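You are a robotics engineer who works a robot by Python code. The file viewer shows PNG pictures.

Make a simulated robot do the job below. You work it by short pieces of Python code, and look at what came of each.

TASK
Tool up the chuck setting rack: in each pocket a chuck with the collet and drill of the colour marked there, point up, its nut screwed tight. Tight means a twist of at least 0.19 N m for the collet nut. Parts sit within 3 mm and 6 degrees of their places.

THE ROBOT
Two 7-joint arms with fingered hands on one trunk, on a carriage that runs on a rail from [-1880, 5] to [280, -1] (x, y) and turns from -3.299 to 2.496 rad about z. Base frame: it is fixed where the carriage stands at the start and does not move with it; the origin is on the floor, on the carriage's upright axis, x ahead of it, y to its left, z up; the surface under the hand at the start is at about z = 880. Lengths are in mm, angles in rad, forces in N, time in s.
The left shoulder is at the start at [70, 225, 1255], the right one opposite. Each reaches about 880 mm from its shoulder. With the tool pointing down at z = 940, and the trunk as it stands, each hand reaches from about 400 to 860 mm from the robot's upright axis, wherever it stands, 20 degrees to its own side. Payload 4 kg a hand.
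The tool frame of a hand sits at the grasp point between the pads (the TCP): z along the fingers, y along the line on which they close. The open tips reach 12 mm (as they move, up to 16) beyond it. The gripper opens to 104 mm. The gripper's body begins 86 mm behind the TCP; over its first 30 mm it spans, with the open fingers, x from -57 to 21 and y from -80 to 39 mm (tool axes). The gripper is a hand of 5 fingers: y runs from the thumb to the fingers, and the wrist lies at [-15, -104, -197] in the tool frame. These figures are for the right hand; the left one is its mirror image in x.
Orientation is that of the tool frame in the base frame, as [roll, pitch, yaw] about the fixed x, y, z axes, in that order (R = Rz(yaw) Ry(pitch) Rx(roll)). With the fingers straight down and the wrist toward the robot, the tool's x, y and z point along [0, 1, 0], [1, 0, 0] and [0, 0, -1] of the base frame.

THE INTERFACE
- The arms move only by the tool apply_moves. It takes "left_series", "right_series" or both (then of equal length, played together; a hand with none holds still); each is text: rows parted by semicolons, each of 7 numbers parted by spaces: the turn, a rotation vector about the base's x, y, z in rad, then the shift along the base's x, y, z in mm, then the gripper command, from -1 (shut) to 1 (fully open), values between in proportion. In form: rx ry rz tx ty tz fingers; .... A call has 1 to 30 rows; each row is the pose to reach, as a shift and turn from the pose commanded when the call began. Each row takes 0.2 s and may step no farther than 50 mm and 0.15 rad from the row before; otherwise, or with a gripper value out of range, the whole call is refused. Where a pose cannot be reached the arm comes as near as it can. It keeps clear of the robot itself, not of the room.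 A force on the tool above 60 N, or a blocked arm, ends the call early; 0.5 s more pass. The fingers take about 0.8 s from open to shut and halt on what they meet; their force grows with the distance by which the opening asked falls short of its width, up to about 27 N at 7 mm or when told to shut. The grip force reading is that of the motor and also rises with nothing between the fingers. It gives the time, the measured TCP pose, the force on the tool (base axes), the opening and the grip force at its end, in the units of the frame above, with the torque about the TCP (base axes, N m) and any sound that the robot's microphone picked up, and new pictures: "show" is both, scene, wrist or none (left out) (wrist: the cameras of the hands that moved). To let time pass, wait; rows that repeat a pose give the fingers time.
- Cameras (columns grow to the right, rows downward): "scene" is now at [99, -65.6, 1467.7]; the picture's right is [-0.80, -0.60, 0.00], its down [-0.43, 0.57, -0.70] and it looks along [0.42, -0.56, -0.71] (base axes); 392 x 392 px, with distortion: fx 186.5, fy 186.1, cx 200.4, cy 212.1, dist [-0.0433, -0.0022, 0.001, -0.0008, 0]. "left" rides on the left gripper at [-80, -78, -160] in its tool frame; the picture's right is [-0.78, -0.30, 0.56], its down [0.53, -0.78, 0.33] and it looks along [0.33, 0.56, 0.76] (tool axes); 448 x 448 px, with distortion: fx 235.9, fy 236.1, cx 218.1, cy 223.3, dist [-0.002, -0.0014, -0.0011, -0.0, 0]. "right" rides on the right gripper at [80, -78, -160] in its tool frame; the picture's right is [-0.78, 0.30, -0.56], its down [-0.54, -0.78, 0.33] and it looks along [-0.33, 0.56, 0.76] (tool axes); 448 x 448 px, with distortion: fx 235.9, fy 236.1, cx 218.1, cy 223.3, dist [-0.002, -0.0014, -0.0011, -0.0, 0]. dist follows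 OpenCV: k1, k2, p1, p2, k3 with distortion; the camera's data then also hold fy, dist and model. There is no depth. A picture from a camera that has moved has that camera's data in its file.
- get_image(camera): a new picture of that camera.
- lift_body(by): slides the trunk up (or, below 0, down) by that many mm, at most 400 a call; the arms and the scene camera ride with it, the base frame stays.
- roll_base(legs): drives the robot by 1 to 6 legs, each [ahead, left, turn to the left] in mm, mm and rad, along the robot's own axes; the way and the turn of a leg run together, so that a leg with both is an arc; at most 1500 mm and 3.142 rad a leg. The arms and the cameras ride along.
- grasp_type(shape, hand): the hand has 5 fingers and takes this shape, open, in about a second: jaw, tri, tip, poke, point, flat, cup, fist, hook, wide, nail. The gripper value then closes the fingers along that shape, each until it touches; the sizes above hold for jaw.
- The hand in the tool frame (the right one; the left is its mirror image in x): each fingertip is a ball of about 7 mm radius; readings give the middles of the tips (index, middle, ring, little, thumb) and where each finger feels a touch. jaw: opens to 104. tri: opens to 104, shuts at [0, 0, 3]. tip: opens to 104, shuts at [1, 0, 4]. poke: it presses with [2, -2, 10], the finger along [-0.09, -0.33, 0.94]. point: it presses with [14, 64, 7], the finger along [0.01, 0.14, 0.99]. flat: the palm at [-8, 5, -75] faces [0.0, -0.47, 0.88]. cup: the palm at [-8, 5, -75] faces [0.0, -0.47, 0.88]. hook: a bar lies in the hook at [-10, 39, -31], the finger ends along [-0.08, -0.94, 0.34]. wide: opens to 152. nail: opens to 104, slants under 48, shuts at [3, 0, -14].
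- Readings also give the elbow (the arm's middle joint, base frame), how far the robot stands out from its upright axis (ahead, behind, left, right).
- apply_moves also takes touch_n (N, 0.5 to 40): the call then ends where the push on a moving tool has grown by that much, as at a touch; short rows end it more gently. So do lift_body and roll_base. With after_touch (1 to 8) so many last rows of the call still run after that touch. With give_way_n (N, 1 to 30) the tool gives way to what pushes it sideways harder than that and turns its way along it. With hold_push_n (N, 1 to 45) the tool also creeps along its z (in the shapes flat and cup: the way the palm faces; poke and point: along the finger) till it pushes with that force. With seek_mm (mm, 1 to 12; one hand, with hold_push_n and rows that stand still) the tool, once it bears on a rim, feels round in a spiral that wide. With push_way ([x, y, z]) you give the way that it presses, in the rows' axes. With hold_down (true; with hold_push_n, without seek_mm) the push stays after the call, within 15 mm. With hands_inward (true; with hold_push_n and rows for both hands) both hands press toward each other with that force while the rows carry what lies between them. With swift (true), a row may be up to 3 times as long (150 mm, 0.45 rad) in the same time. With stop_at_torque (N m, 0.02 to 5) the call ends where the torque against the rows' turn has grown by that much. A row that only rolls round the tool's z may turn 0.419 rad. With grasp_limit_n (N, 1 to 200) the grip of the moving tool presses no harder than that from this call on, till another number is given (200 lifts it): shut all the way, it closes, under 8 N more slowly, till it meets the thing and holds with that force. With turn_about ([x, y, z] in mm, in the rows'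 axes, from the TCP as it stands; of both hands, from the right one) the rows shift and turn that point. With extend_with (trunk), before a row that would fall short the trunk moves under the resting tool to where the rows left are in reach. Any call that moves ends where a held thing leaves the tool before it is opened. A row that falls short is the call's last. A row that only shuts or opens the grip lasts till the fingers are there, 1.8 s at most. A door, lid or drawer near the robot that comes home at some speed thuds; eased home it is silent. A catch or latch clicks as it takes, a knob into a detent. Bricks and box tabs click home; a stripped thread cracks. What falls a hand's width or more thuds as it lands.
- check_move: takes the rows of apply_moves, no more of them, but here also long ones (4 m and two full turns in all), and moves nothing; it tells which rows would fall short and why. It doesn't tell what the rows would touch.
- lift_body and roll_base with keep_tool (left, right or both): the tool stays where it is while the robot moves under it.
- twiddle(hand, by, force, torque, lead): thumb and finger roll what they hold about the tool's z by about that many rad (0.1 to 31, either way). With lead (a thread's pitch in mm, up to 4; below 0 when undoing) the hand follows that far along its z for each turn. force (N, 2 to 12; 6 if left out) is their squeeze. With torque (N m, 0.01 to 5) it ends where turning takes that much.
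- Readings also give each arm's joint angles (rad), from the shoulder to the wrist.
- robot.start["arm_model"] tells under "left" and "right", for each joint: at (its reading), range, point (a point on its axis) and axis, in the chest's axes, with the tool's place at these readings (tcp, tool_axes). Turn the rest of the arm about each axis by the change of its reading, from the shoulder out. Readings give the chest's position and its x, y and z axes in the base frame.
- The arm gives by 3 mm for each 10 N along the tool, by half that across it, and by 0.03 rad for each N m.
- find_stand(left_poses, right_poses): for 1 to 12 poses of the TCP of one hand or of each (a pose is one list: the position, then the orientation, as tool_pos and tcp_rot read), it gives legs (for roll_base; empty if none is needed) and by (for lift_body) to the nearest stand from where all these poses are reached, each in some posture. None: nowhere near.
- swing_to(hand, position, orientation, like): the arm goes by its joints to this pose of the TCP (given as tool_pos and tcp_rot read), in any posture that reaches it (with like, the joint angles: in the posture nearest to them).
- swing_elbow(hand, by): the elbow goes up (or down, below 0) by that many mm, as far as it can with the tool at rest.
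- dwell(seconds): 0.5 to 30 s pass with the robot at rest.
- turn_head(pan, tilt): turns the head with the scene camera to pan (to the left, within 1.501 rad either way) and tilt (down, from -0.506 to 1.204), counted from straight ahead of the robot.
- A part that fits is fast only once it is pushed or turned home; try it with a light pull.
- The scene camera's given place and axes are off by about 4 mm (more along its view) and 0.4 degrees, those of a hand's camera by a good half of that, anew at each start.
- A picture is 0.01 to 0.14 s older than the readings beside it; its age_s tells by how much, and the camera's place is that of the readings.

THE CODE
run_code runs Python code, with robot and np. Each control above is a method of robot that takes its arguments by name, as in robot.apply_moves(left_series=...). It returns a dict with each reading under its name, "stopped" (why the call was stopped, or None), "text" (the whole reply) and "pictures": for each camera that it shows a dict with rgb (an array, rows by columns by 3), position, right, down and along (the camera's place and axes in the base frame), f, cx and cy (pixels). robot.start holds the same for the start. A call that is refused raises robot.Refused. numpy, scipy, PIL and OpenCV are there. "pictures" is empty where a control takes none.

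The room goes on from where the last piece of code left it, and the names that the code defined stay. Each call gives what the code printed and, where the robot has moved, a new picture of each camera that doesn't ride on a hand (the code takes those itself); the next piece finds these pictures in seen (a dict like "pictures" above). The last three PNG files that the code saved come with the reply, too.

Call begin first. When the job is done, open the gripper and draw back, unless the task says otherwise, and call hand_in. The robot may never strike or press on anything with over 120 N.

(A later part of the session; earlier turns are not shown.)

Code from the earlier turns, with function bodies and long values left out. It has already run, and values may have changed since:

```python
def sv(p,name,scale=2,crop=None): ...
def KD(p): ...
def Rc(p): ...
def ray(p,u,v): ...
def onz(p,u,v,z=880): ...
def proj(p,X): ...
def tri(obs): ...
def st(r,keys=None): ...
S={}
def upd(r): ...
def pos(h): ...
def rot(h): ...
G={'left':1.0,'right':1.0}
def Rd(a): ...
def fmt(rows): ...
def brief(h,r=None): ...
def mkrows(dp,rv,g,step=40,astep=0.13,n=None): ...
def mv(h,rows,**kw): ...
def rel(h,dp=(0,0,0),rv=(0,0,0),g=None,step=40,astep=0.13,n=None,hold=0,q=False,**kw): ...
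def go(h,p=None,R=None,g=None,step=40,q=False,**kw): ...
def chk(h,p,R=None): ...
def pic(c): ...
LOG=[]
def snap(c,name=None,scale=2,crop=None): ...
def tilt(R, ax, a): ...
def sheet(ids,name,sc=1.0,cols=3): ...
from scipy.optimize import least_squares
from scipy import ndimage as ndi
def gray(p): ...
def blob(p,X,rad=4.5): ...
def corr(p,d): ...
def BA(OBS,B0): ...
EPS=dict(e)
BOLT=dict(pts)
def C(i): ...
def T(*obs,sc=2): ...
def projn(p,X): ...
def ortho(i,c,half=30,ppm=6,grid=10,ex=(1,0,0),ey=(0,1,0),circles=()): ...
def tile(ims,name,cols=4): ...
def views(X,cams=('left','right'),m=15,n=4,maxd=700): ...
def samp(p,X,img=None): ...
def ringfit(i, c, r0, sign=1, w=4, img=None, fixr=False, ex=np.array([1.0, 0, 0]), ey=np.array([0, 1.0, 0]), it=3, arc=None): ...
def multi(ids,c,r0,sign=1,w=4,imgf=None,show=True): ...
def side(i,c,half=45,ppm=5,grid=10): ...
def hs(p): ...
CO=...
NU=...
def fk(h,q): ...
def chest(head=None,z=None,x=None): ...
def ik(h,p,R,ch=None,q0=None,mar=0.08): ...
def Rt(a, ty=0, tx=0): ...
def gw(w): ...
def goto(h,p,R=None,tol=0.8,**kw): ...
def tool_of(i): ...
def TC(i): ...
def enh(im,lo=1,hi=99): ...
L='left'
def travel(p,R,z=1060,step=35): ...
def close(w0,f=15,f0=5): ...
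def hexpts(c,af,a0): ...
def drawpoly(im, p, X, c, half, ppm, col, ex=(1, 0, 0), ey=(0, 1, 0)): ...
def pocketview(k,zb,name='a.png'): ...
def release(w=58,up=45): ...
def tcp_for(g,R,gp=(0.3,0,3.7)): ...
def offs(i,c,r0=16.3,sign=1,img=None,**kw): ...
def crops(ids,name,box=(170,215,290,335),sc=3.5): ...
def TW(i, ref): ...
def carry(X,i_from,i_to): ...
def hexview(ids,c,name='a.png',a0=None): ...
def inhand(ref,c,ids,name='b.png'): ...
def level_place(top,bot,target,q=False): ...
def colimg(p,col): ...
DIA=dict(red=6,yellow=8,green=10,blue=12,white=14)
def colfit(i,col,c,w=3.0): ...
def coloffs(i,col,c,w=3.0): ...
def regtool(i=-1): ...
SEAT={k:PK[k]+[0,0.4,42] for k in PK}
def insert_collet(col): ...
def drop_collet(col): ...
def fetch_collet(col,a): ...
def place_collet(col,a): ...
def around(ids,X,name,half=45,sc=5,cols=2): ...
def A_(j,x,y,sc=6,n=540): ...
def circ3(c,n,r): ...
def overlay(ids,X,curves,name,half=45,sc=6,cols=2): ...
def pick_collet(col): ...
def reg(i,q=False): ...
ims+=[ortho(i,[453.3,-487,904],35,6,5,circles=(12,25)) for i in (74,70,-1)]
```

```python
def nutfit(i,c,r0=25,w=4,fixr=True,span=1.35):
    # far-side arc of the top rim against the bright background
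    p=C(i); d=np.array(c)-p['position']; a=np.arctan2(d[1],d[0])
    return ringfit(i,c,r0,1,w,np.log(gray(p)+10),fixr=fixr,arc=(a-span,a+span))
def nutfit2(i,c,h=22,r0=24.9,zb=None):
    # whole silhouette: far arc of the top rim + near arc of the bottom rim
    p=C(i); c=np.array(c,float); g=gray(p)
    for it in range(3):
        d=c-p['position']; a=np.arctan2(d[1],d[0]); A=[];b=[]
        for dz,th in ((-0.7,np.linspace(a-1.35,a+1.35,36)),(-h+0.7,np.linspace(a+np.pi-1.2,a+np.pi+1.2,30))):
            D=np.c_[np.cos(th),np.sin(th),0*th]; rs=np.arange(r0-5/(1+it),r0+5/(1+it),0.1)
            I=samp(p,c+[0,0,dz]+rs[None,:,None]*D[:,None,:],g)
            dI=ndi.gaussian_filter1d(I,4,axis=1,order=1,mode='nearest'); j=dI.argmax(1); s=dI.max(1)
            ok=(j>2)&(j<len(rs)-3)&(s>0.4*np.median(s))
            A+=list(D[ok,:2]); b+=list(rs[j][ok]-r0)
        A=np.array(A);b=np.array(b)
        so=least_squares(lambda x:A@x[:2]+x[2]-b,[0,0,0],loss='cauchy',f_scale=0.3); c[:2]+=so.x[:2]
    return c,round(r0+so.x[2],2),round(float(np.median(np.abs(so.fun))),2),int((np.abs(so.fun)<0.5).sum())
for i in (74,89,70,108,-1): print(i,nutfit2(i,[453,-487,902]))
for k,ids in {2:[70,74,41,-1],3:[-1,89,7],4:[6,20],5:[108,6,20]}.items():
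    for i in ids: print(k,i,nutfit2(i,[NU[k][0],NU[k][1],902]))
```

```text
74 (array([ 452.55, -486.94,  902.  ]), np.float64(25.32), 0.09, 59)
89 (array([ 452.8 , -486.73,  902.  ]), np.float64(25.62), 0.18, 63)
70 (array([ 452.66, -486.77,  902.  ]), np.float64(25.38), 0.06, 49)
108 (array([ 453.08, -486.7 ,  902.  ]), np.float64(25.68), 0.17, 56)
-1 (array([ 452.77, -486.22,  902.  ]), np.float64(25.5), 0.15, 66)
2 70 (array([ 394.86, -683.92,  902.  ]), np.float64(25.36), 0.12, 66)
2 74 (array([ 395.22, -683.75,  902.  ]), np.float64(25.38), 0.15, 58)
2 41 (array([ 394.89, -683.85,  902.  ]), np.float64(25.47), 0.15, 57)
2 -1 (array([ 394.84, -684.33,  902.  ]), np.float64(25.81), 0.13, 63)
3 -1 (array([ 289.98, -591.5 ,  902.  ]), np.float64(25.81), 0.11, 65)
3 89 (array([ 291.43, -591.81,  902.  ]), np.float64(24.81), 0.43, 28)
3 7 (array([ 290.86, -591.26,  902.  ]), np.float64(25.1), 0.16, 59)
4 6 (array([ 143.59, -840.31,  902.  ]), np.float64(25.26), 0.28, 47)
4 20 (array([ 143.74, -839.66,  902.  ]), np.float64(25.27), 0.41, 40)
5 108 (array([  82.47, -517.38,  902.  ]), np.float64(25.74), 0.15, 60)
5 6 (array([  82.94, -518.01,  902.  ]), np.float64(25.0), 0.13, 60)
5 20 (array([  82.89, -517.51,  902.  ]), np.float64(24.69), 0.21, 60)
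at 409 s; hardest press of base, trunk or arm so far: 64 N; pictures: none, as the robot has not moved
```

```python
NU={1:np.array([452.7,-486.7,902]),2:np.array([394.9,-683.9,902]),3:np.array([290.6,-591.4,902]),4:np.array([143.6,-840,902]),5:np.array([82.7,-517.6,902])}
def nutoffs(c):
    o=nutfit2(LOG[-1],c); return o[0]-tool_of(-1)[0],o
def pick_nut(k,dz=6.5):
    d,o=nutoffs(NU[k]); print(d,o); assert o[3]>25 and np.linalg.norm(d[:2])<6
    r=rel(L,[d[0],d[1],d[2]-dz],step=10,touch_n=3); assert r['stopped'] is None
    snap(L); d,o=nutoffs(o[0]); print(d,o)
    if o[3]>25 and (np.linalg.norm(d[:2])>1 or abs(d[2]-dz)>1.0): rel(L,[d[0],d[1],d[2]-dz],q=True)
    close(58,14,4)
    snap(L); global NZ; NZ=(pos(L)[2]+tool_of(-1)[0][2])/2-880; print('TCP above nut bottom',NZ)
    rel(L,[0,0,16],step=8,q=True); rel(L,[0,0,70],step=20,hold=3); print(S['left_mean force'])
    snap(L); crops([-3,-2,-1],'a.png')
pick_nut(1)
assert S['left_mean force'][2]<-0.6
travel([828,-617,970+NZ+10],Rd(-0.6),1030)
snap(L,'b.png'); reg(-1)
```

```text
[  1.78  -0.1  -43.83] (array([ 454.42, -486.06,  902.  ]), np.float64(25.54), 0.13, 66)
[left] t=411.7 pos=[453.6, -486.0, 894.2] rot=[-3.134, 0.006, 0.07] F=[-0.5, -0.7, 1.6] T=[0.0, -0.02, 0.0] w=71.9 gf=0.1 stop=None {}
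pic 116 left [ 368.5 -416.2 1054.8]
[-0.43  0.06  7.18] (array([ 453.48, -486.47,  902.  ]), np.float64(25.7), 0.11, 50)
[left] t=414.5 pos=[453.5, -486.0, 894.4] rot=[-3.136, 0.006, 0.069] F=[-0.1, 0.3, 0.2] T=[0.0, 0.0, -0.01] w=43.8 gf=3.7 stop=None {'left_touch': [[-5.7, 24.0, 3.6], [8.3, 23.1, 4.0], None, None, [-0.5, -24.7, 3.4]]}
[left] t=415.4 pos=[453.6, -486.0, 894.3] rot=[-3.135, 0.005, 0.071] F=[0.5, 1.3, 0.4] T=[0.0, -0.04, 0.01] w=41.6 gf=13.8 stop=None {'left_touch': [[-7.0, 24.7, 4.5], [7.5, 23.3, 3.8], None, None, [-0.1, -23.9, 2.4]]}
[[-9.2, 27.8, 3.6], [9.7, 28.2, 4.3], [24.4, -4.2, -65.3], [37.0, -6.6, -69.9], [0.1, -29.6, 3.4]]
pic 117 left [ 368.6 -416.2 1055. ]
TCP above nut bottom 14.665234609387767
[left] t=417.9 pos=[455.2, -486.0, 980.1] rot=[-3.135, 0.007, 0.07] F=[0.4, 0.3, -1.1] T=[-0.01, -0.02, 0.0] w=41.5 gf=14.6 stop=None {'left_touch': [[-6.9, 23.1, 4.2], [6.6, 23.5, 4.0], None, None, [0.0, -23.9, 2.9]]}
[0.05, 0.18, -1.3]
pic 118 left [ 368.7 -416.5 1140.7]
[left] t=423.4 pos=[827.7, -617.9, 995.0] rot=[3.141, 0.007, 0.974] F=[-0.1, -0.2, -1.9] T=[0.03, -0.02, -0.04] w=41.3 gf=13.9 stop=None {'left_touch': [[-6.1, 24.5, 3.9], [6.9, 23.5, 3.1], None, None, [0.2, -24.2, 3.1]]}
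elbow [653.4, -268.4, 1057.0] [0.3, 0.616, 0.543, 1.484, -0.007, -1.52, 0.581]
pic 119 left [ 717.4 -639.9 1153.6]
reg 119 ['p1', 'p2', 'r1'] [0.98 0.2  0.48] 1.25
at 423 s; hardest press of base, trunk or arm so far: 64 N; pictures: scene, a.png, b.png
```

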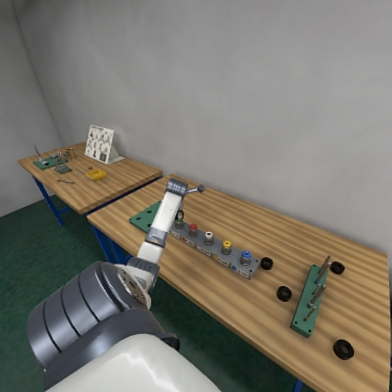

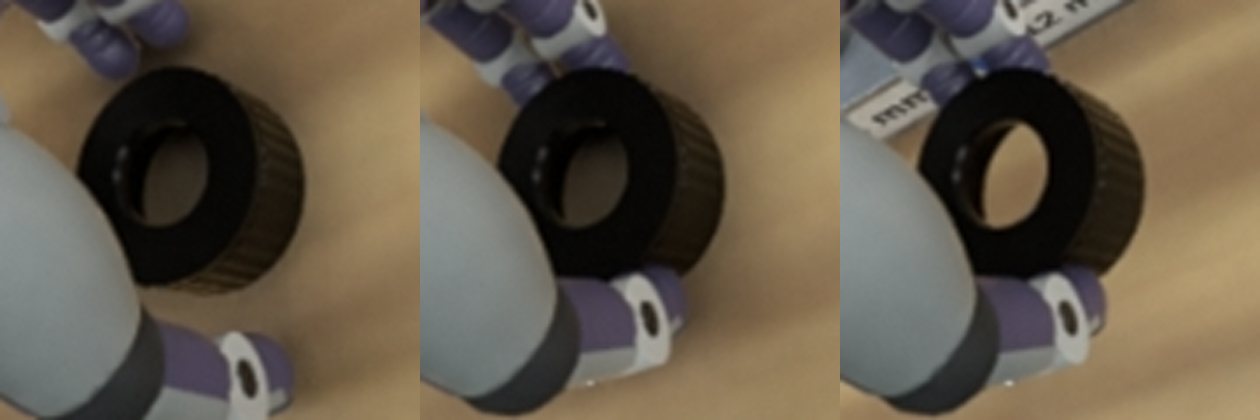

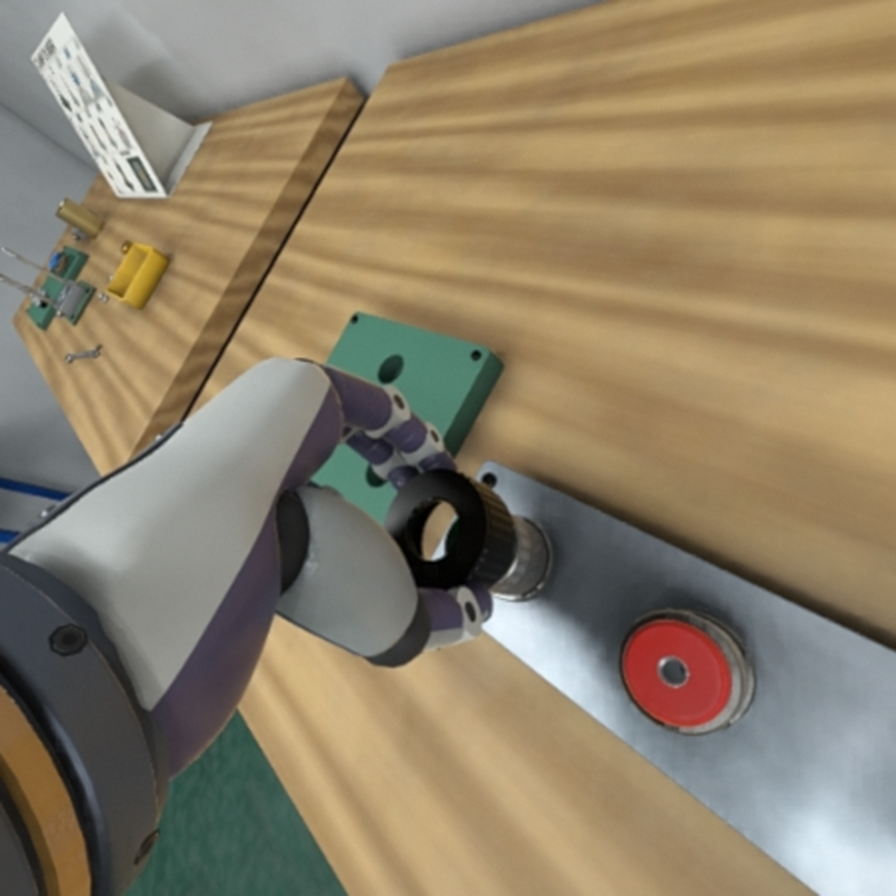

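```python
o=colfit(-1,'red',SEAT['red']+[0,0,8]); print(o)
tp=regtool(); print(tp, nutfit2(-1,tp+[0,0,22-NZ]))
AX={k:SEAT[k].copy() for k in SEAT}
AX['green'][:2]=[828.3,-617.1]; AX['red'][:2]=[738.2,-616.9]; AX['white'][:2]=[648.1,-616.8]; AX['yellow'][:2]=[557.4,-616.8]; AX['blue'][:2]=[467.3,-616.6]
e_=AX['green']+(o[0]-AX['red'])*0.5-tp; print(e_)
rel(L,[e_[0],e_[1],0],q=True)
r=rel(L,[0,0,-32],step=2,touch_n=3)
r=upd(robot.dwell(seconds=0.5)); print(S['left_mean force'],S['left_tool_pos'],'nut bottom',pos(L)[2]-NZ)
snap(L); crops([-2,-1],'a.png',sc=5)
```

```text
(array([ 737.69, -617.46,  970.  ]), 4.59, 0.0, 72)
[ 828.07 -616.88  995.09] (array([ 827.55, -616.78, 1002.43]), np.float64(25.81), 0.21, 40)
[ -0.02  -0.5  -29.09]
[left] t=427.4 pos=[826.6, -617.9, 970.7] rot=[3.14, 0.006, 0.976] F=[2.7, 0.6, -1.4] T=[0.03, 0.01, 0.04] w=42.2 gf=13.8 stop=stopped in row 15 (left hand): the force on the tool changed by as much as was asked; the commanded pose now lies on the row's line, as far along as the tool got {'left_touch': [[-5.7, 23.9, 3.6], [6.3, 23.8, 3.8], None, None, [0.5, -24.1, 2.7]]}
[1.86, 1.4, -1.1] [826.6, -617.9, 970.7] nut bottom 956.0347653906123
pic 120 left [ 717.9 -641.3 1130.6]
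at 428 s; hardest press of base, trunk or arm so far: 64 N; pictures: scene, a.png
```

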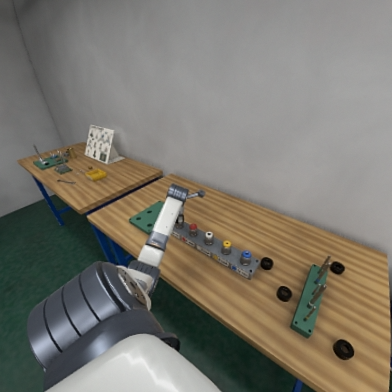

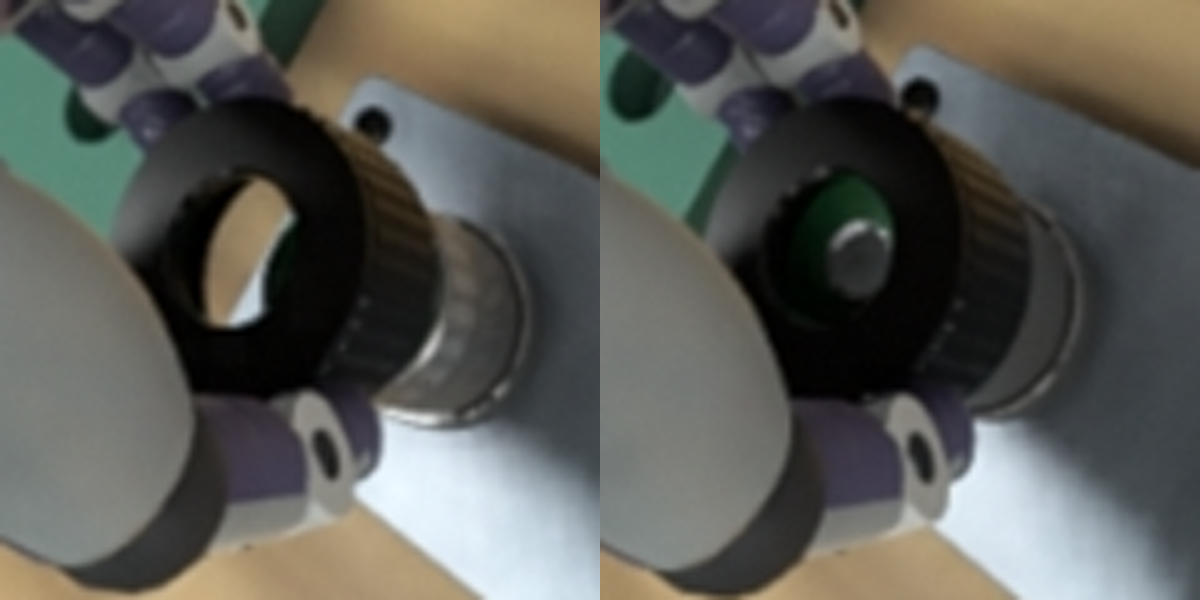

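```python
def F(n=0.6):
    upd(robot.dwell(seconds=n)); return np.array(S['left_mean force'])
rel(L,[1.0,0.7,0],q=True); print(F())
for i in range(3):
    rel(L,[0,0,-0.8],q=True); print(F(),pos(L),S['left_torque'],S['left_fingertips'][0])
snap(L); crops([-2,-1],'a.png',sc=5)
print([l for l in robot.dwell(seconds=0.5)['text'].split('\n') if 'allow' in l])
for a in (0.6,0.3,0,-1,-2,-2.5,-3): print(a,ik(L,pos(L),Rd(a))[:2])
```

```text
[ 0.11 -0.55  1.45]
[0.57 0.65 1.97] [ 828.1 -617.4  970.5] [0.04, 0.05, -0.06] [-9.6, 28.0, 4.6]
[ 0.87 -0.19  3.38] [ 828.  -617.4  970.4] [0.01, 0.07, 0.01] [-9.6, 28.0, 4.6]
[ 0.36 -0.47  4.85] [ 828.  -617.4  970.2] [0.02, 0.06, 0.01] [-9.6, 28.0, 4.6]
pic 121 left [ 718.6 -639.3 1130.2]
[]
0.6 (array([ 0.77,  0.52,  0.48,  0.89, -0.67, -1.84,  1.56]), np.float64(0.017750307103178743))
0.3 (array([ 0.62,  0.52,  0.46,  1.11, -0.55, -1.77,  1.31]), np.float64(0.02641571582617523))
0 (array([ 0.49,  0.53,  0.47,  1.27, -0.41, -1.68,  1.07]), np.float64(0.08578537781965309))
-1 (array([ 0.18,  0.66,  0.59,  1.45,  0.31, -1.34,  0.22]), np.float64(0.004237088836940681))
-2 (array([ 0.21,  0.92,  0.5 ,  1.06,  1.14, -1.35, -0.9 ]), np.float64(0.0033726662158384234))
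-2.5 (array([ 0.58,  1.01,  0.19,  0.62,  1.28, -1.56, -1.51]), np.float64(0.03635467043476352))
-3 (array([ 1.11,  0.98, -0.19,  0.11,  1.11, -1.72, -2.14]), np.float64(87.79195572255738))
at 433 s; hardest press of base, trunk or arm so far: 64 N; pictures: scene, a.png
```

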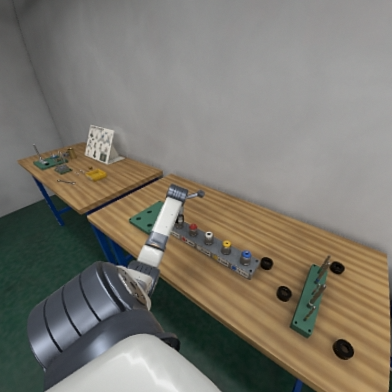

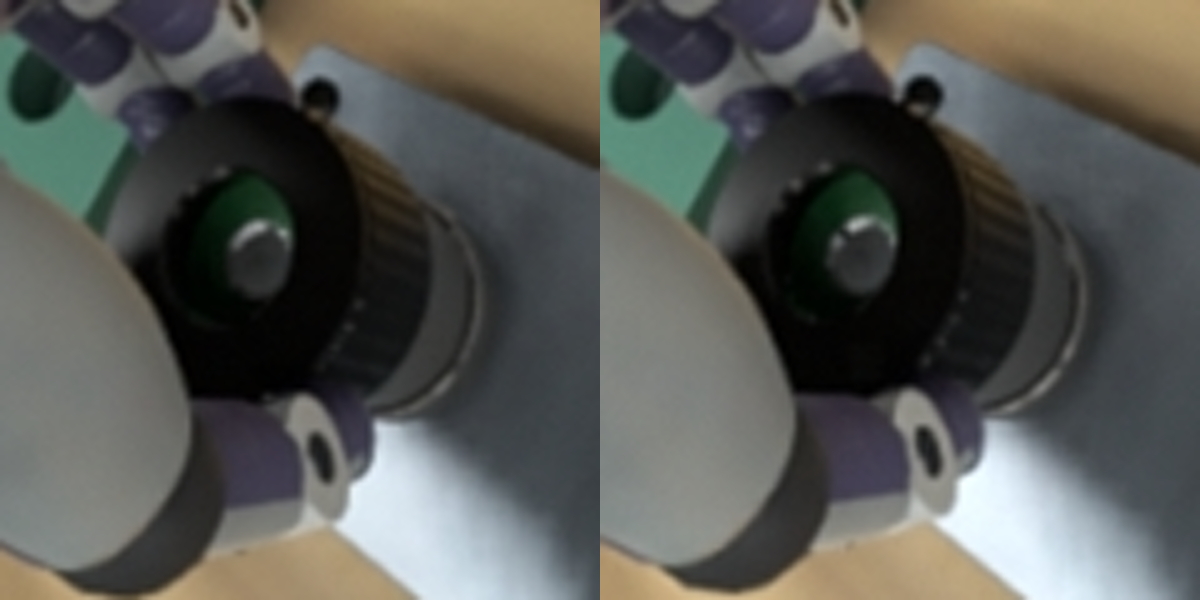

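```python
def FT(n=6):
    Fs=[];Ts=[]
    for i in range(n):
        upd(robot.dwell(seconds=0.5)); Fs.append(S['left_mean force']); Ts.append(S['left_torque'])
    return np.round(np.mean(Fs,0),1),np.round(np.mean(Ts,0),3)
def snd(r): 
    return [l for l in r['text'].split('\n') if any(w in l.lower() for w in('sound','heard','click','crack','thud'))]
def head(): 
    y=rot(L).apply([0,1,0]); return np.arctan2(y[1],y[0])
np.set_printoptions(precision=3,suppress=True)
print(FT())
for i in range(3):
    r=rel(L,[0,0,0],[0,0,-0.45],astep=0.1,stop_at_torque=0.1,q=True); print(r['stopped'],snd(r),round(head(),2),pos(L),FT(4))
    snap(L)
    if r['stopped']: break
crops([-3,-2,-1],'a.png')
```

```text
(array([ 0.1, -0.2,  4.5]), array([0.01 , 0.037, 0.03 ]))
None [] -1.04 [ 828.1 -617.7  970.1] (array([0.2, 0.1, 4.1]), array([-0.02 ,  0.005,  0.005]))
pic 122 left [ 718.5 -590.3 1128.2]
None [] -1.49 [ 828.6 -616.8  971.2] (array([0.8, 0.1, 3.4]), array([-0.002,  0.008,  0.032]))
pic 123 left [ 744.3 -545.5 1128.2]
None [] -1.94 [ 828.2 -617.   971.3] (array([ 0.4, -0.5,  3.6]), array([-0.012, -0.002,  0.03 ]))
pic 124 left [ 782.3 -516.5 1129.4]
at 446 s; hardest press of base, trunk or arm so far: 64 N; pictures: scene, a.png
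```

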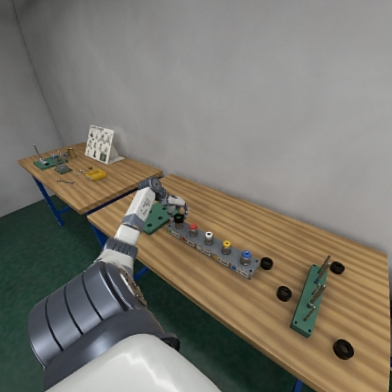

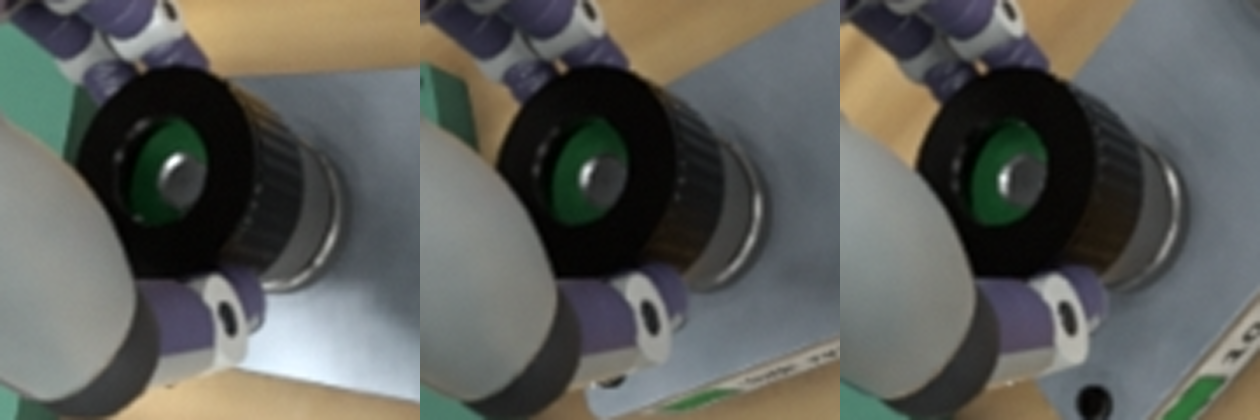

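```python
def holefit(i,col,c,w=2.5):
    p=LOG[i] if not isinstance(i,dict) else i
    lab=hs(p); 
    if col=='white': img=lab[...,0]
    else:
        img=np.hypot(lab[...,1]-128,lab[...,2]-128)/(lab[...,0]+25)*100
    return ringfit(i,c,DIA[col]/2+1.4,1,w,img,fixr=True)
def nutz(i,axis,z0):
    # top height of a nut whose axis is known
    p=C(i); g=np.log(gray(p)+15); z=z0
    d=np.array(axis)-p['position']; a=np.arctan2(d[1],d[0]); out=[]
    zs=np.arange(z0-6,z0+6,0.05)
    for dz,th in ((-0.7,np.linspace(a-0.9,a+0.9,30)),(-21.3,np.linspace(a+np.pi-0.9,a+np.pi+0.9,30))):
        D=np.c_[np.cos(th),np.sin(th),0*th]
        X=np.array([axis[0],axis[1],0])+25.3*D[:,None,:]+(zs+dz)[None,:,None]*np.array([0,0,1.])
        I=samp(p,X,g); dI=ndi.gaussian_filter1d(I,12,axis=1,order=1,mode='nearest')*(1 if dz>-5 else -1)
        j=dI.argmax(1); ok=(j>3)&(j<len(zs)-4); out.append(round(float(np.median(zs[j][ok])),2) if ok.sum()>5 else None)
    return out
for i in (121,122,123,124):
    reg(i,True); o=holefit(i,'green',AX['green']+[0,0,8]); print(i,o,nutz(i,o[0],977))
def stroke(a0,a1,tq=0.1,push=1.0,f=14):
    rel(L,[0,0,push],q=True); rel(L,g=gw(62),hold=1,q=True)
    rel(L,[0,0,0],[0,0,a0-head()],astep=0.25,q=True); assert S['stopped'] is None
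    snap(L); reg(-1,True)
    rel(L,g=gw(56),q=True); rel(L,g=-1,hold=2,grasp_limit_n=f,q=True); F0=F(0.5)
    rel(L,[0,0,-push-0.5],q=True); print('grip',F0,F(0.5),S['left_grip_width'])
    r=rel(L,[0,0,0],[0,0,a1-head()],astep=0.12,stop_at_torque=tq,q=True); print(r['stopped'],snd(r),round(head(),2),pos(L),FT(4))
    snap(L); reg(-1,True)
    return r
r=stroke(0.2,-2.0,push=2.0)
for i in (-2,-1):
    o=holefit(i,'green',AX['green']+[0,0,8]); print(i,o,nutz(i,o[0],977))
crops([-3,-2,-1],'a.png')
```

```text
121 (array([ 828.562, -617.982,  970.   ]), 6.4, 0.42, 35) [974.87, 977.57]
122 (array([ 828.586, -617.275,  970.   ]), 6.4, 0.11, 45) [978.7, 976.97]
123 (array([ 828.997, -617.119,  970.   ]), 6.4, 0.34, 37) [979.12, 978.2]
124 (array([ 828.38 , -617.431,  970.   ]), 6.4, 0.24, 54) [978.97, 978.4]
pic 125 left [ 768.1 -713.2 1128.7]
grip [-0.28  0.59  0.18] [-0.06 -0.13  2.97] 42.4
None [] -2.0 [ 828.3 -617.9  969.3] (array([-0.2, -3.1,  2. ]), array([-0.032,  0.012,  0.035]))
pic 126 left [ 787.7 -512.5 1127.3]
-2 (array([ 828.207, -618.011,  970.   ]), 6.4, 0.22, 50) [979.05, 978.2]
-1 (array([ 828.572, -617.534,  970.   ]), 6.4, 0.26, 53) [978.52, 977.6]
at 461 s; hardest press of base, trunk or arm so far: 64 N; pictures: scene, a.png
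```

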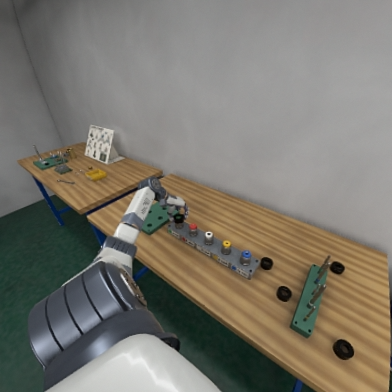

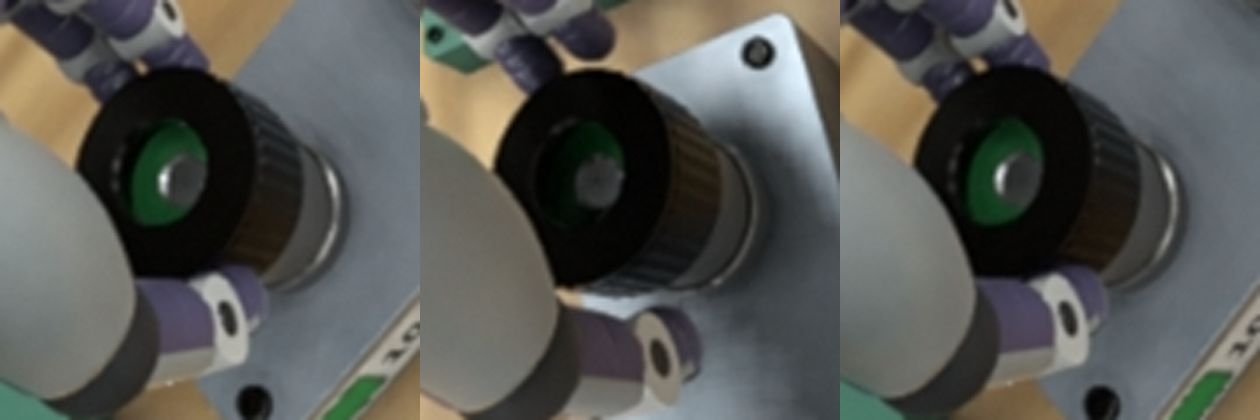

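```python
turned={'green':1.35+2.2}
for k in range(2):
    r=stroke(0.2,-2.0,tq=0.08,push=1.0)
    turned['green']+=0.2-head()
    o=holefit(-1,'green',AX['green']+[0,0,8]); print(turned,o,nutz(-1,o[0],977))
    if r['stopped']: break
crops([126,-3,-1],'a.png')
```

```text
pic 127 left [ 766.6 -712.1 1127.1]
grip [-0.49  0.99  0.28] [0.   0.51 0.89] 41.5
None [] -2.0 [ 828.  -617.5  966.6] (array([ 0.4, -0.7,  0.1]), array([-0.008,  0.005,  0.028]))
pic 128 left [ 787.9 -515.1 1125.9]
{'green': np.float64(5.74778714142926)} (array([ 828.568, -617.239,  970.   ]), 6.4, 0.2, 54) [978.05, 977.25]
pic 129 left [ 766.4 -711.1 1127.4]
grip [ 0.26  1.36 -0.04] [0.06 0.79 1.28] 41.1
None [] -2.0 [ 828.6 -618.1  967. ] (array([ 0.2, -0.6,  0.1]), array([ 0.002, -0.01 ,  0.025]))
pic 130 left [ 787.8 -514.2 1124.6]
{'green': np.float64(7.949583468224157)} (array([ 828.58 , -617.126,  970.   ]), 6.4, 0.18, 53) [977.65, 977.3]
at 490 s; hardest press of base, trunk or arm so far: 64 N; pictures: scene, a.png
```

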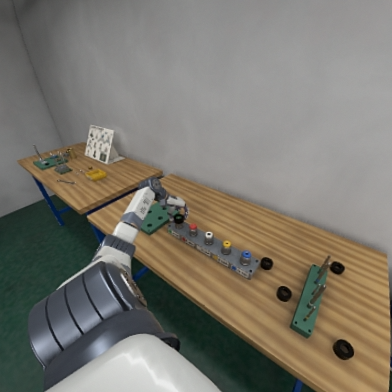

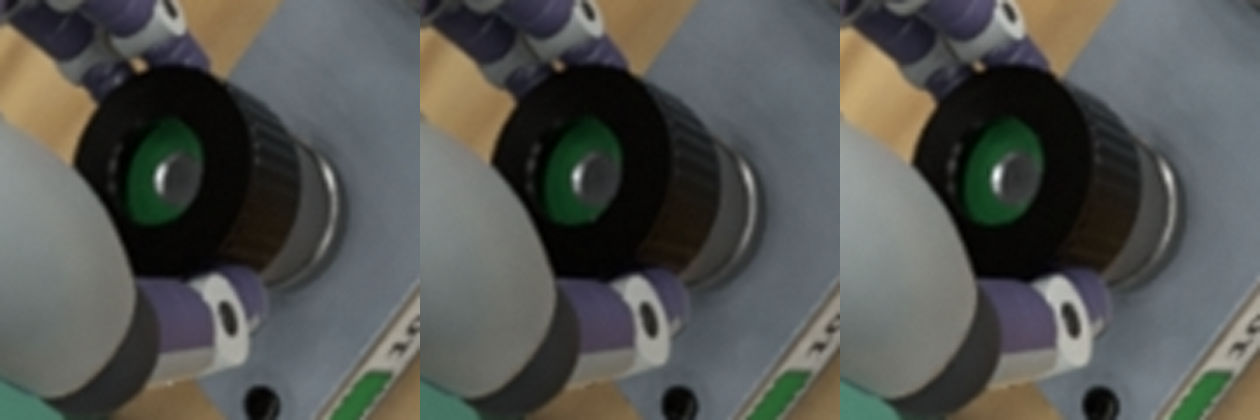

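```python
for k in range(6):
    r=stroke(0.2,-2.0,tq=0.08,push=1.0)
    turned['green']+=0.2-head()
    o=holefit(-1,'green',AX['green']+[0,0,8]); print(turned,o[0],nutz(-1,o[0],976))
    if r['stopped']: break
crops([126,-3,-1],'a.png')
```

```text
pic 131 left [ 767.1 -712.4 1125.3]
grip [ 0.61  0.2  -0.21] [-0.12 -0.19  3.24] 40.9
None [] -2.0 [ 827.6 -617.2  965.5] (array([-1. ,  0.3,  2. ]), array([-0.057, -0.   ,  0.02 ]))
pic 132 left [ 786.5 -513.  1124.7]
{'green': np.float64(10.148377202360086)} [ 828.639 -616.997  970.   ] [977.22, 976.7]
pic 133 left [ 766.4 -710.9 1126.2]
grip [ 1.88 -0.16  0.2 ] [ 0.35 -0.41  3.03] 40.9
None [] -2.0 [ 828.1 -616.9  965. ] (array([ 0.7, -0.9,  2.4]), array([ 0.01 , -0.015, -0.008]))
pic 134 left [ 785.6 -512.9 1124.2]
{'green': np.float64(12.345183899764923)} [ 828.668 -617.55   970.   ] [976.65, 975.25]
pic 135 left [ 766.3 -713.8 1125.3]
grip [ 0.19 -0.1   0.1 ] [ 0.51 -0.47  3.32] 41.2
None [] -2.0 [ 827.6 -616.8  965.3] (array([-0.3,  0.1,  2.1]), array([-0.008,  0.017,  0.03 ]))
pic 136 left [ 786.  -513.2 1124.6]
{'green': np.float64(14.543989411925455)} [ 828.596 -617.224  970.   ] [976.1, 975.2]
pic 137 left [ 767.2 -713.7 1124.6]
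grip [ 0.75  0.33 -0.15] [0.   0.13 1.41] 40.7
None [] -2.0 [ 828.3 -617.5  965.7] (array([ 0.3, -0.7,  0.5]), array([ 0.012, -0.01 ,  0.002]))
pic 138 left [ 788.  -514.8 1125.1]
{'green': np.float64(16.746779145972347)} [ 828.706 -617.591  970.   ] [975.75, 974.55]
pic 139 left [ 768.1 -713.1 1124.6]
grip [0.85 0.88 0.14] [0.23 0.36 1.18] 40.9
stopped in row 19 (left hand): the torque grew by the amount asked; the commanded pose is now the measured one [] -1.77 [ 829.8 -616.8  965. ] (array([-0.4,  0.8,  0.5]), array([ 0.008,  0.01 , -0.04 ]))
pic 140 left [ 765.  -525.7 1122.8]
{'green': np.float64(18.714573843385857)} [ 828.988 -617.122  970.   ] [975.07, 974.12]
at 565 s; hardest press of base, trunk or arm so far: 64 N; pictures: scene, a.png
```

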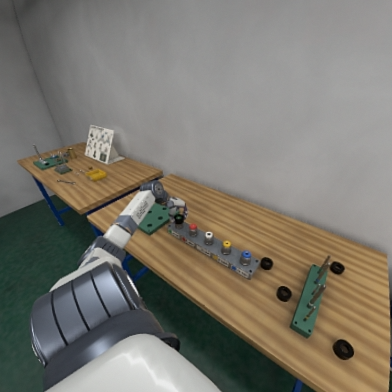

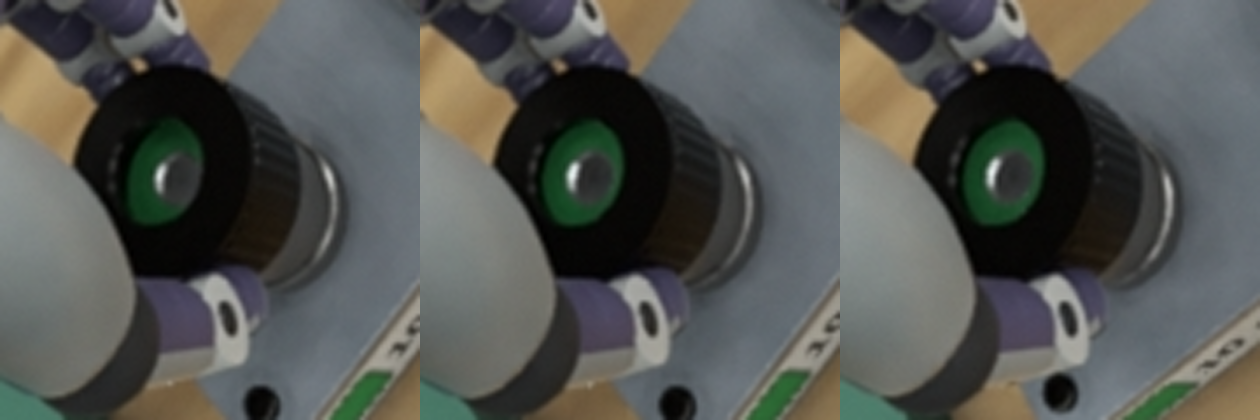

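```python
for k in range(6):
    rel(L,[0,0,0],[0,0,0.03],q=True); print(round(head(),3),FT(4))
rel(L,[0,0,0],[0,0,0.42],astep=0.08,q=True); print(round(head(),3),FT(4))
turned['green']-=0.6
rel(L,g=gw(64),hold=1,q=True); rel(L,[0,0,45],step=15)
snap(L,'a.png')
```

```text
-1.739 (array([-0.2,  0.1, -0.2]), array([-0.012,  0.025, -0.032]))
-1.714 (array([-0.3,  0.2,  0.2]), array([-0.008,  0.01 , -0.022]))
-1.677 (array([-0.7,  0.4,  0.1]), array([-0.022, -0.002, -0.08 ]))
-1.655 (array([0.5, 0.5, 0. ]), array([-0.002, -0.005, -0.07 ]))
-1.629 (array([-0.9,  0.2,  0.1]), array([-0.02 ,  0.002, -0.157]))
-1.597 (array([0. , 1.3, 0. ]), array([ 0.   ,  0.008, -0.188]))
-1.167 (array([1.7, 1.7, 0. ]), array([ 0.005, -0.01 ,  0.025]))
[left] t=586.9 pos=[829.9, -617.4, 1008.8] rot=[3.134, 0.0, 0.405] F=[-0.6, -0.2, -0.3] T=[0.01, 0.02, 0.01] w=65.3 gf=0.0 stop=None {}
pic 141 left [ 724.  -577.2 1168. ]
at 587 s; hardest press of base, trunk or arm so far: 64 N; pictures: scene, a.png
```

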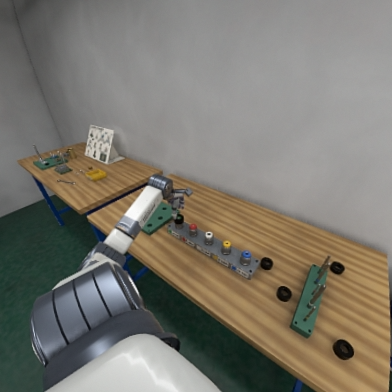

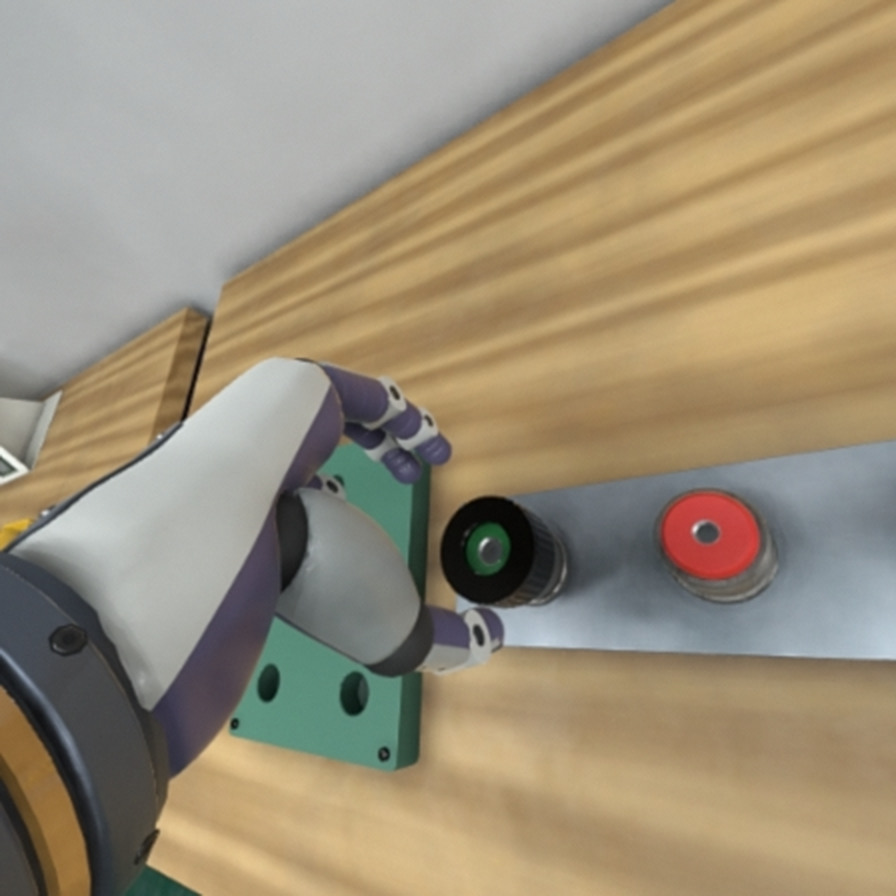

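```python
rel(L,g=gw(70),q=True)
travel(NU[2]+[0,0,50],Rd(-1.05),1020)
snap(L,'b.png'); reg(-1)
pick_nut(2)
assert S['left_mean force'][2]<-0.6
```

```text
[left] t=592.3 pos=[397.0, -685.8, 951.6] rot=[-3.138, -0.004, 0.518] F=[1.0, 0.6, 0.1] T=[-0.03, 0.01, -0.04] w=70.9 gf=0.1 stop=None {}
elbow [528.1, -337.1, 1052.6] [0.574, 0.312, -0.379, 1.517, -0.084, -1.632, 1.007]
pic 142 left [ 288.  -660.5 1111. ]
reg 142 ['p2', 'r4'] [-0.899 -0.108 -0.35 ] 0.43
[ -0.319   2.704 -49.92 ] (array([ 396.632, -683.485,  902.   ]), np.float64(25.51), 0.13, 61)
[left] t=594.9 pos=[395.3, -682.2, 895.9] rot=[-3.138, -0.004, 0.518] F=[0.6, 0.5, -1.1] T=[-0.03, 0.01, -0.02] w=70.9 gf=0.0 stop=None {}
pic 143 left [ 287.2 -656.5 1054.6]
[0.265 0.293 6.494] (array([ 396.378, -681.899,  902.   ]), np.float64(25.7), 0.11, 49)
[left] t=597.7 pos=[395.5, -682.1, 895.9] rot=[-3.138, -0.004, 0.518] F=[1.3, -0.2, 0.0] T=[0.02, 0.01, -0.01] w=42.7 gf=4.2 stop=None {'left_touch': [[-7.7, 22.3, 4.1], [7.7, 23.5, 3.0], None, None, [0.2, -25.4, 3.2]]}
[left] t=598.5 pos=[395.4, -682.2, 895.7] rot=[-3.138, -0.004, 0.518] F=[0.3, 0.1, -0.2] T=[-0.05, 0.0, 0.03] w=41.5 gf=14.1 stop=None {'left_touch': [[-8.0, 22.9, 4.2], [8.3, 22.3, 3.9], None, None, [0.1, -25.2, 2.6]]}
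[[-8.9, 27.2, 3.8], [8.9, 27.5, 3.8], [25.7, -4.4, -64.3], [36.9, -4.4, -70.0], [-0.9, -29.9, 2.8]]
pic 144 left [ 287.2 -656.4 1054.3]
TCP above nut bottom 15.47232676430042
[left] t=600.8 pos=[395.2, -682.8, 982.4] rot=[-3.138, -0.004, 0.518] F=[-0.4, 0.6, -1.5] T=[0.02, 0.0, 0.03] w=41.2 gf=13.2 stop=None {'left_touch': [[-8.9, 22.9, 4.4], [8.1, 22.9, 4.1], None, None, [-0.3, -25.1, 2.4]]}
[-0.05, -0.22, -1.57]
pic 145 left [ 287.1 -657.4 1140. ]
at 601 s; hardest press of base, trunk or arm so far: 64 N; pictures: scene, b.png, a.png
```

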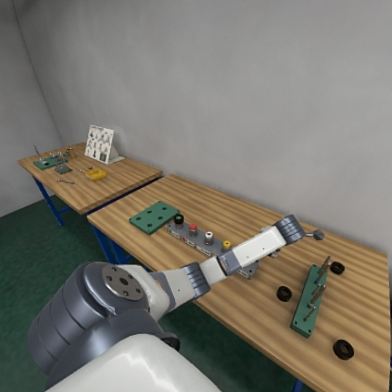

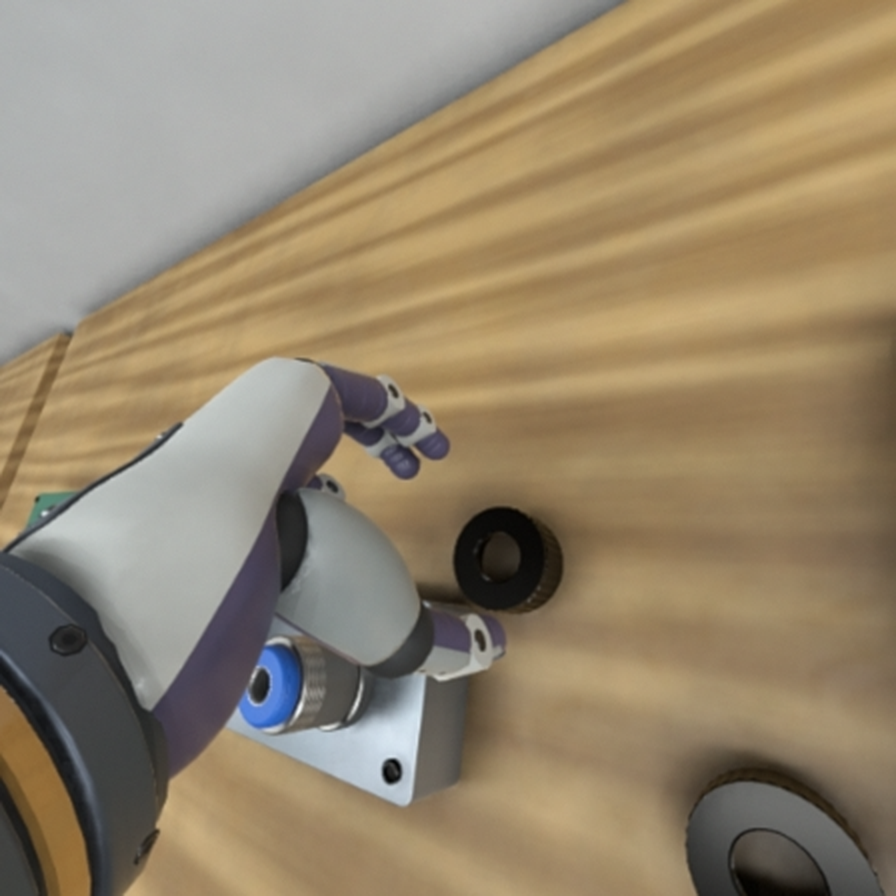

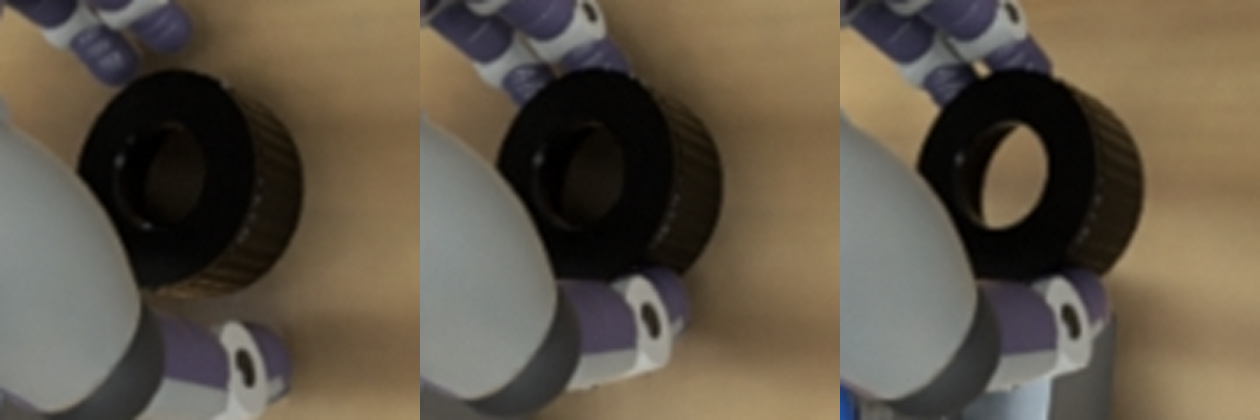

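```python
def centre(n=2,lim=0.8):
    for i in range(n):
        f=F(0.6)
        if np.hypot(f[0],f[1])<lim: break
        rel(L,[np.clip(f[0]*0.35,-1,1),np.clip(f[1]*0.35,-1,1),0],q=True)
    return F(0.6)
def seat_nut(col,ref=None,a=0.0):
    travel(list(AX[col][:2])+[970+NZ+10],Rd(a),1030)
    snap(L); reg(-1); tp=regtool(); off=np.zeros(3)
    if ref:
        o=colfit(-1,ref,AX[ref]+[0,0,8]); print(o)
        if o[3]>40: off=(o[0]-AX[ref])*0.7
    e_=AX[col]+off-tp; print(e_); assert np.linalg.norm(e_[:2])<5
    rel(L,[e_[0],e_[1],0],q=True)
    for k in range(3):
        r=rel(L,[0,0,956+NZ-4-pos(L)[2]],step=2,touch_n=3,q=True)
        f=centre(); zb=pos(L)[2]-NZ; print('nut bottom',zb,f)
        if zb<957.5: break
    assert zb<957.8
    for k in range(5):
        f=F(0.5)
        if f[2]>2.5: break
        rel(L,[0,0,-0.8],q=True)
    print(centre(),pos(L)[2]-NZ)
    snap(L)
def stroke(a0,a1,tq=0.08,push=1.0,f=14,astep=0.12):
    rel(L,[0,0,push],g=G[L],q=True); rel(L,g=gw(62),hold=1,q=True)
    rel(L,[0,0,0],[0,0,a0-head()],astep=0.25,q=True); assert S['stopped'] is None,S['stopped']
    rel(L,g=gw(56),q=True); rel(L,g=-1,hold=2,grasp_limit_n=f,q=True)
    rel(L,[0,0,-push-0.5],q=True); f0=centre(1,1.5); h0=head()
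    r=rel(L,[0,0,0],[0,0,a1-head()],astep=astep,stop_at_torque=tq,q=True); 
    return r,h0-head(),f0
def report(col):
    snap(L); reg(-1,True); o=holefit(-1,col,AX[col]+[0,0,8]); z=nutz(-1,o[0],976.5)
    print(col,'turned',round(turned[col],2),'hole',o[0],o[3],'nut top',z,'tcp',pos(L),F(0.5),S['left_torque'],'elbow',S['left_elbow'])
def run_down(col,total=17.4,a0=0.2,a1=-2.0):
    if col not in turned:
        h0=head(); r=rel(L,[0,0,0],[0,0,a1-h0],astep=0.1,stop_at_torque=0.1,q=True); turned[col]=h0-head(); print(r['stopped'],snd(r)); report(col)
        assert r['stopped'] is None
    while turned[col]<total-0.15:
        rem=total-turned[col]
        r,d,f0=stroke(min(a0,a1+rem),a1,astep=0.12 if rem>4 else 0.07); turned[col]+=d; print(r['stopped'],snd(r),f0); report(col)
        if r['stopped']: return r
seat_nut('red','white',0.1)
crops([-2,-1],'a.png',sc=5)
```

```text
[left] t=605.1 pos=[738.1, -619.9, 996.4] rot=[-3.138, 0.001, 1.672] F=[-0.4, 0.4, -1.4] T=[0.01, 0.0, 0.03] w=41.0 gf=14.1 stop=None {'left_touch': [[-8.7, 22.9, 4.6], [7.4, 22.4, 4.4], None, None, [-0.8, -24.2, 2.7]]}
elbow [594.8, -324.7, 1062.3] [0.518, 0.471, 0.29, 1.421, -0.429, -1.943, 1.255]
pic 146 left [ 669.2 -708.6 1154.3]
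reg 146 ['p1', 'p2', 'p4', 'r1'] [0.744 0.871 0.846] 0.92
(array([ 648.856, -617.892,  970.   ]), 8.0, 0.08, 65)
[  0.426   1.333 -28.559]
nut bottom 957.8276732356995 [-0.93  1.47  0.12]
nut bottom 958.0276732356996 [0.22 0.6  0.5 ]
nut bottom 958.0276732356996 [0.07 0.5  0.95]
Traceback (most recent call last):
  File "code82", line 45, in <module>
    seat_nut('red','white',0.1)
    ~~~~~~~~^^^^^^^^^^^^^^^^^^^
  File "code82", line 20, in seat_nut
    assert zb<957.8
           ^^^^^^^^
AssertionError
at 617 s; hardest press of base, trunk or arm so far: 64 N; pictures: scene
```

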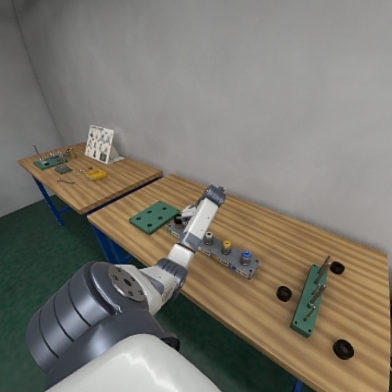

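```python
snap(L); reg(-1); o=holefit(-1,'red',AX['red']+[0,0,8]); print(o,nutz(-1,o[0],978),regtool(),pos(L),F())
crops([121,-1],'a.png',sc=5)
```

```text
pic 147 left [ 668.9 -706.1 1130.2]
reg 147 ['p1', 'p2', 'p4', 'r1'] [1.037 0.475 0.717] 1.11
(array([ 737.511, -617.692,  970.   ]), 4.4, 0.29, 53) [979.5, 978.67] [ 738.393 -617.302  971.709] [ 738.  -617.8  973.5] [0.08 0.37 0.89]
at 617 s; hardest press of base, trunk or arm so far: 64 N; pictures: scene, a.png
```

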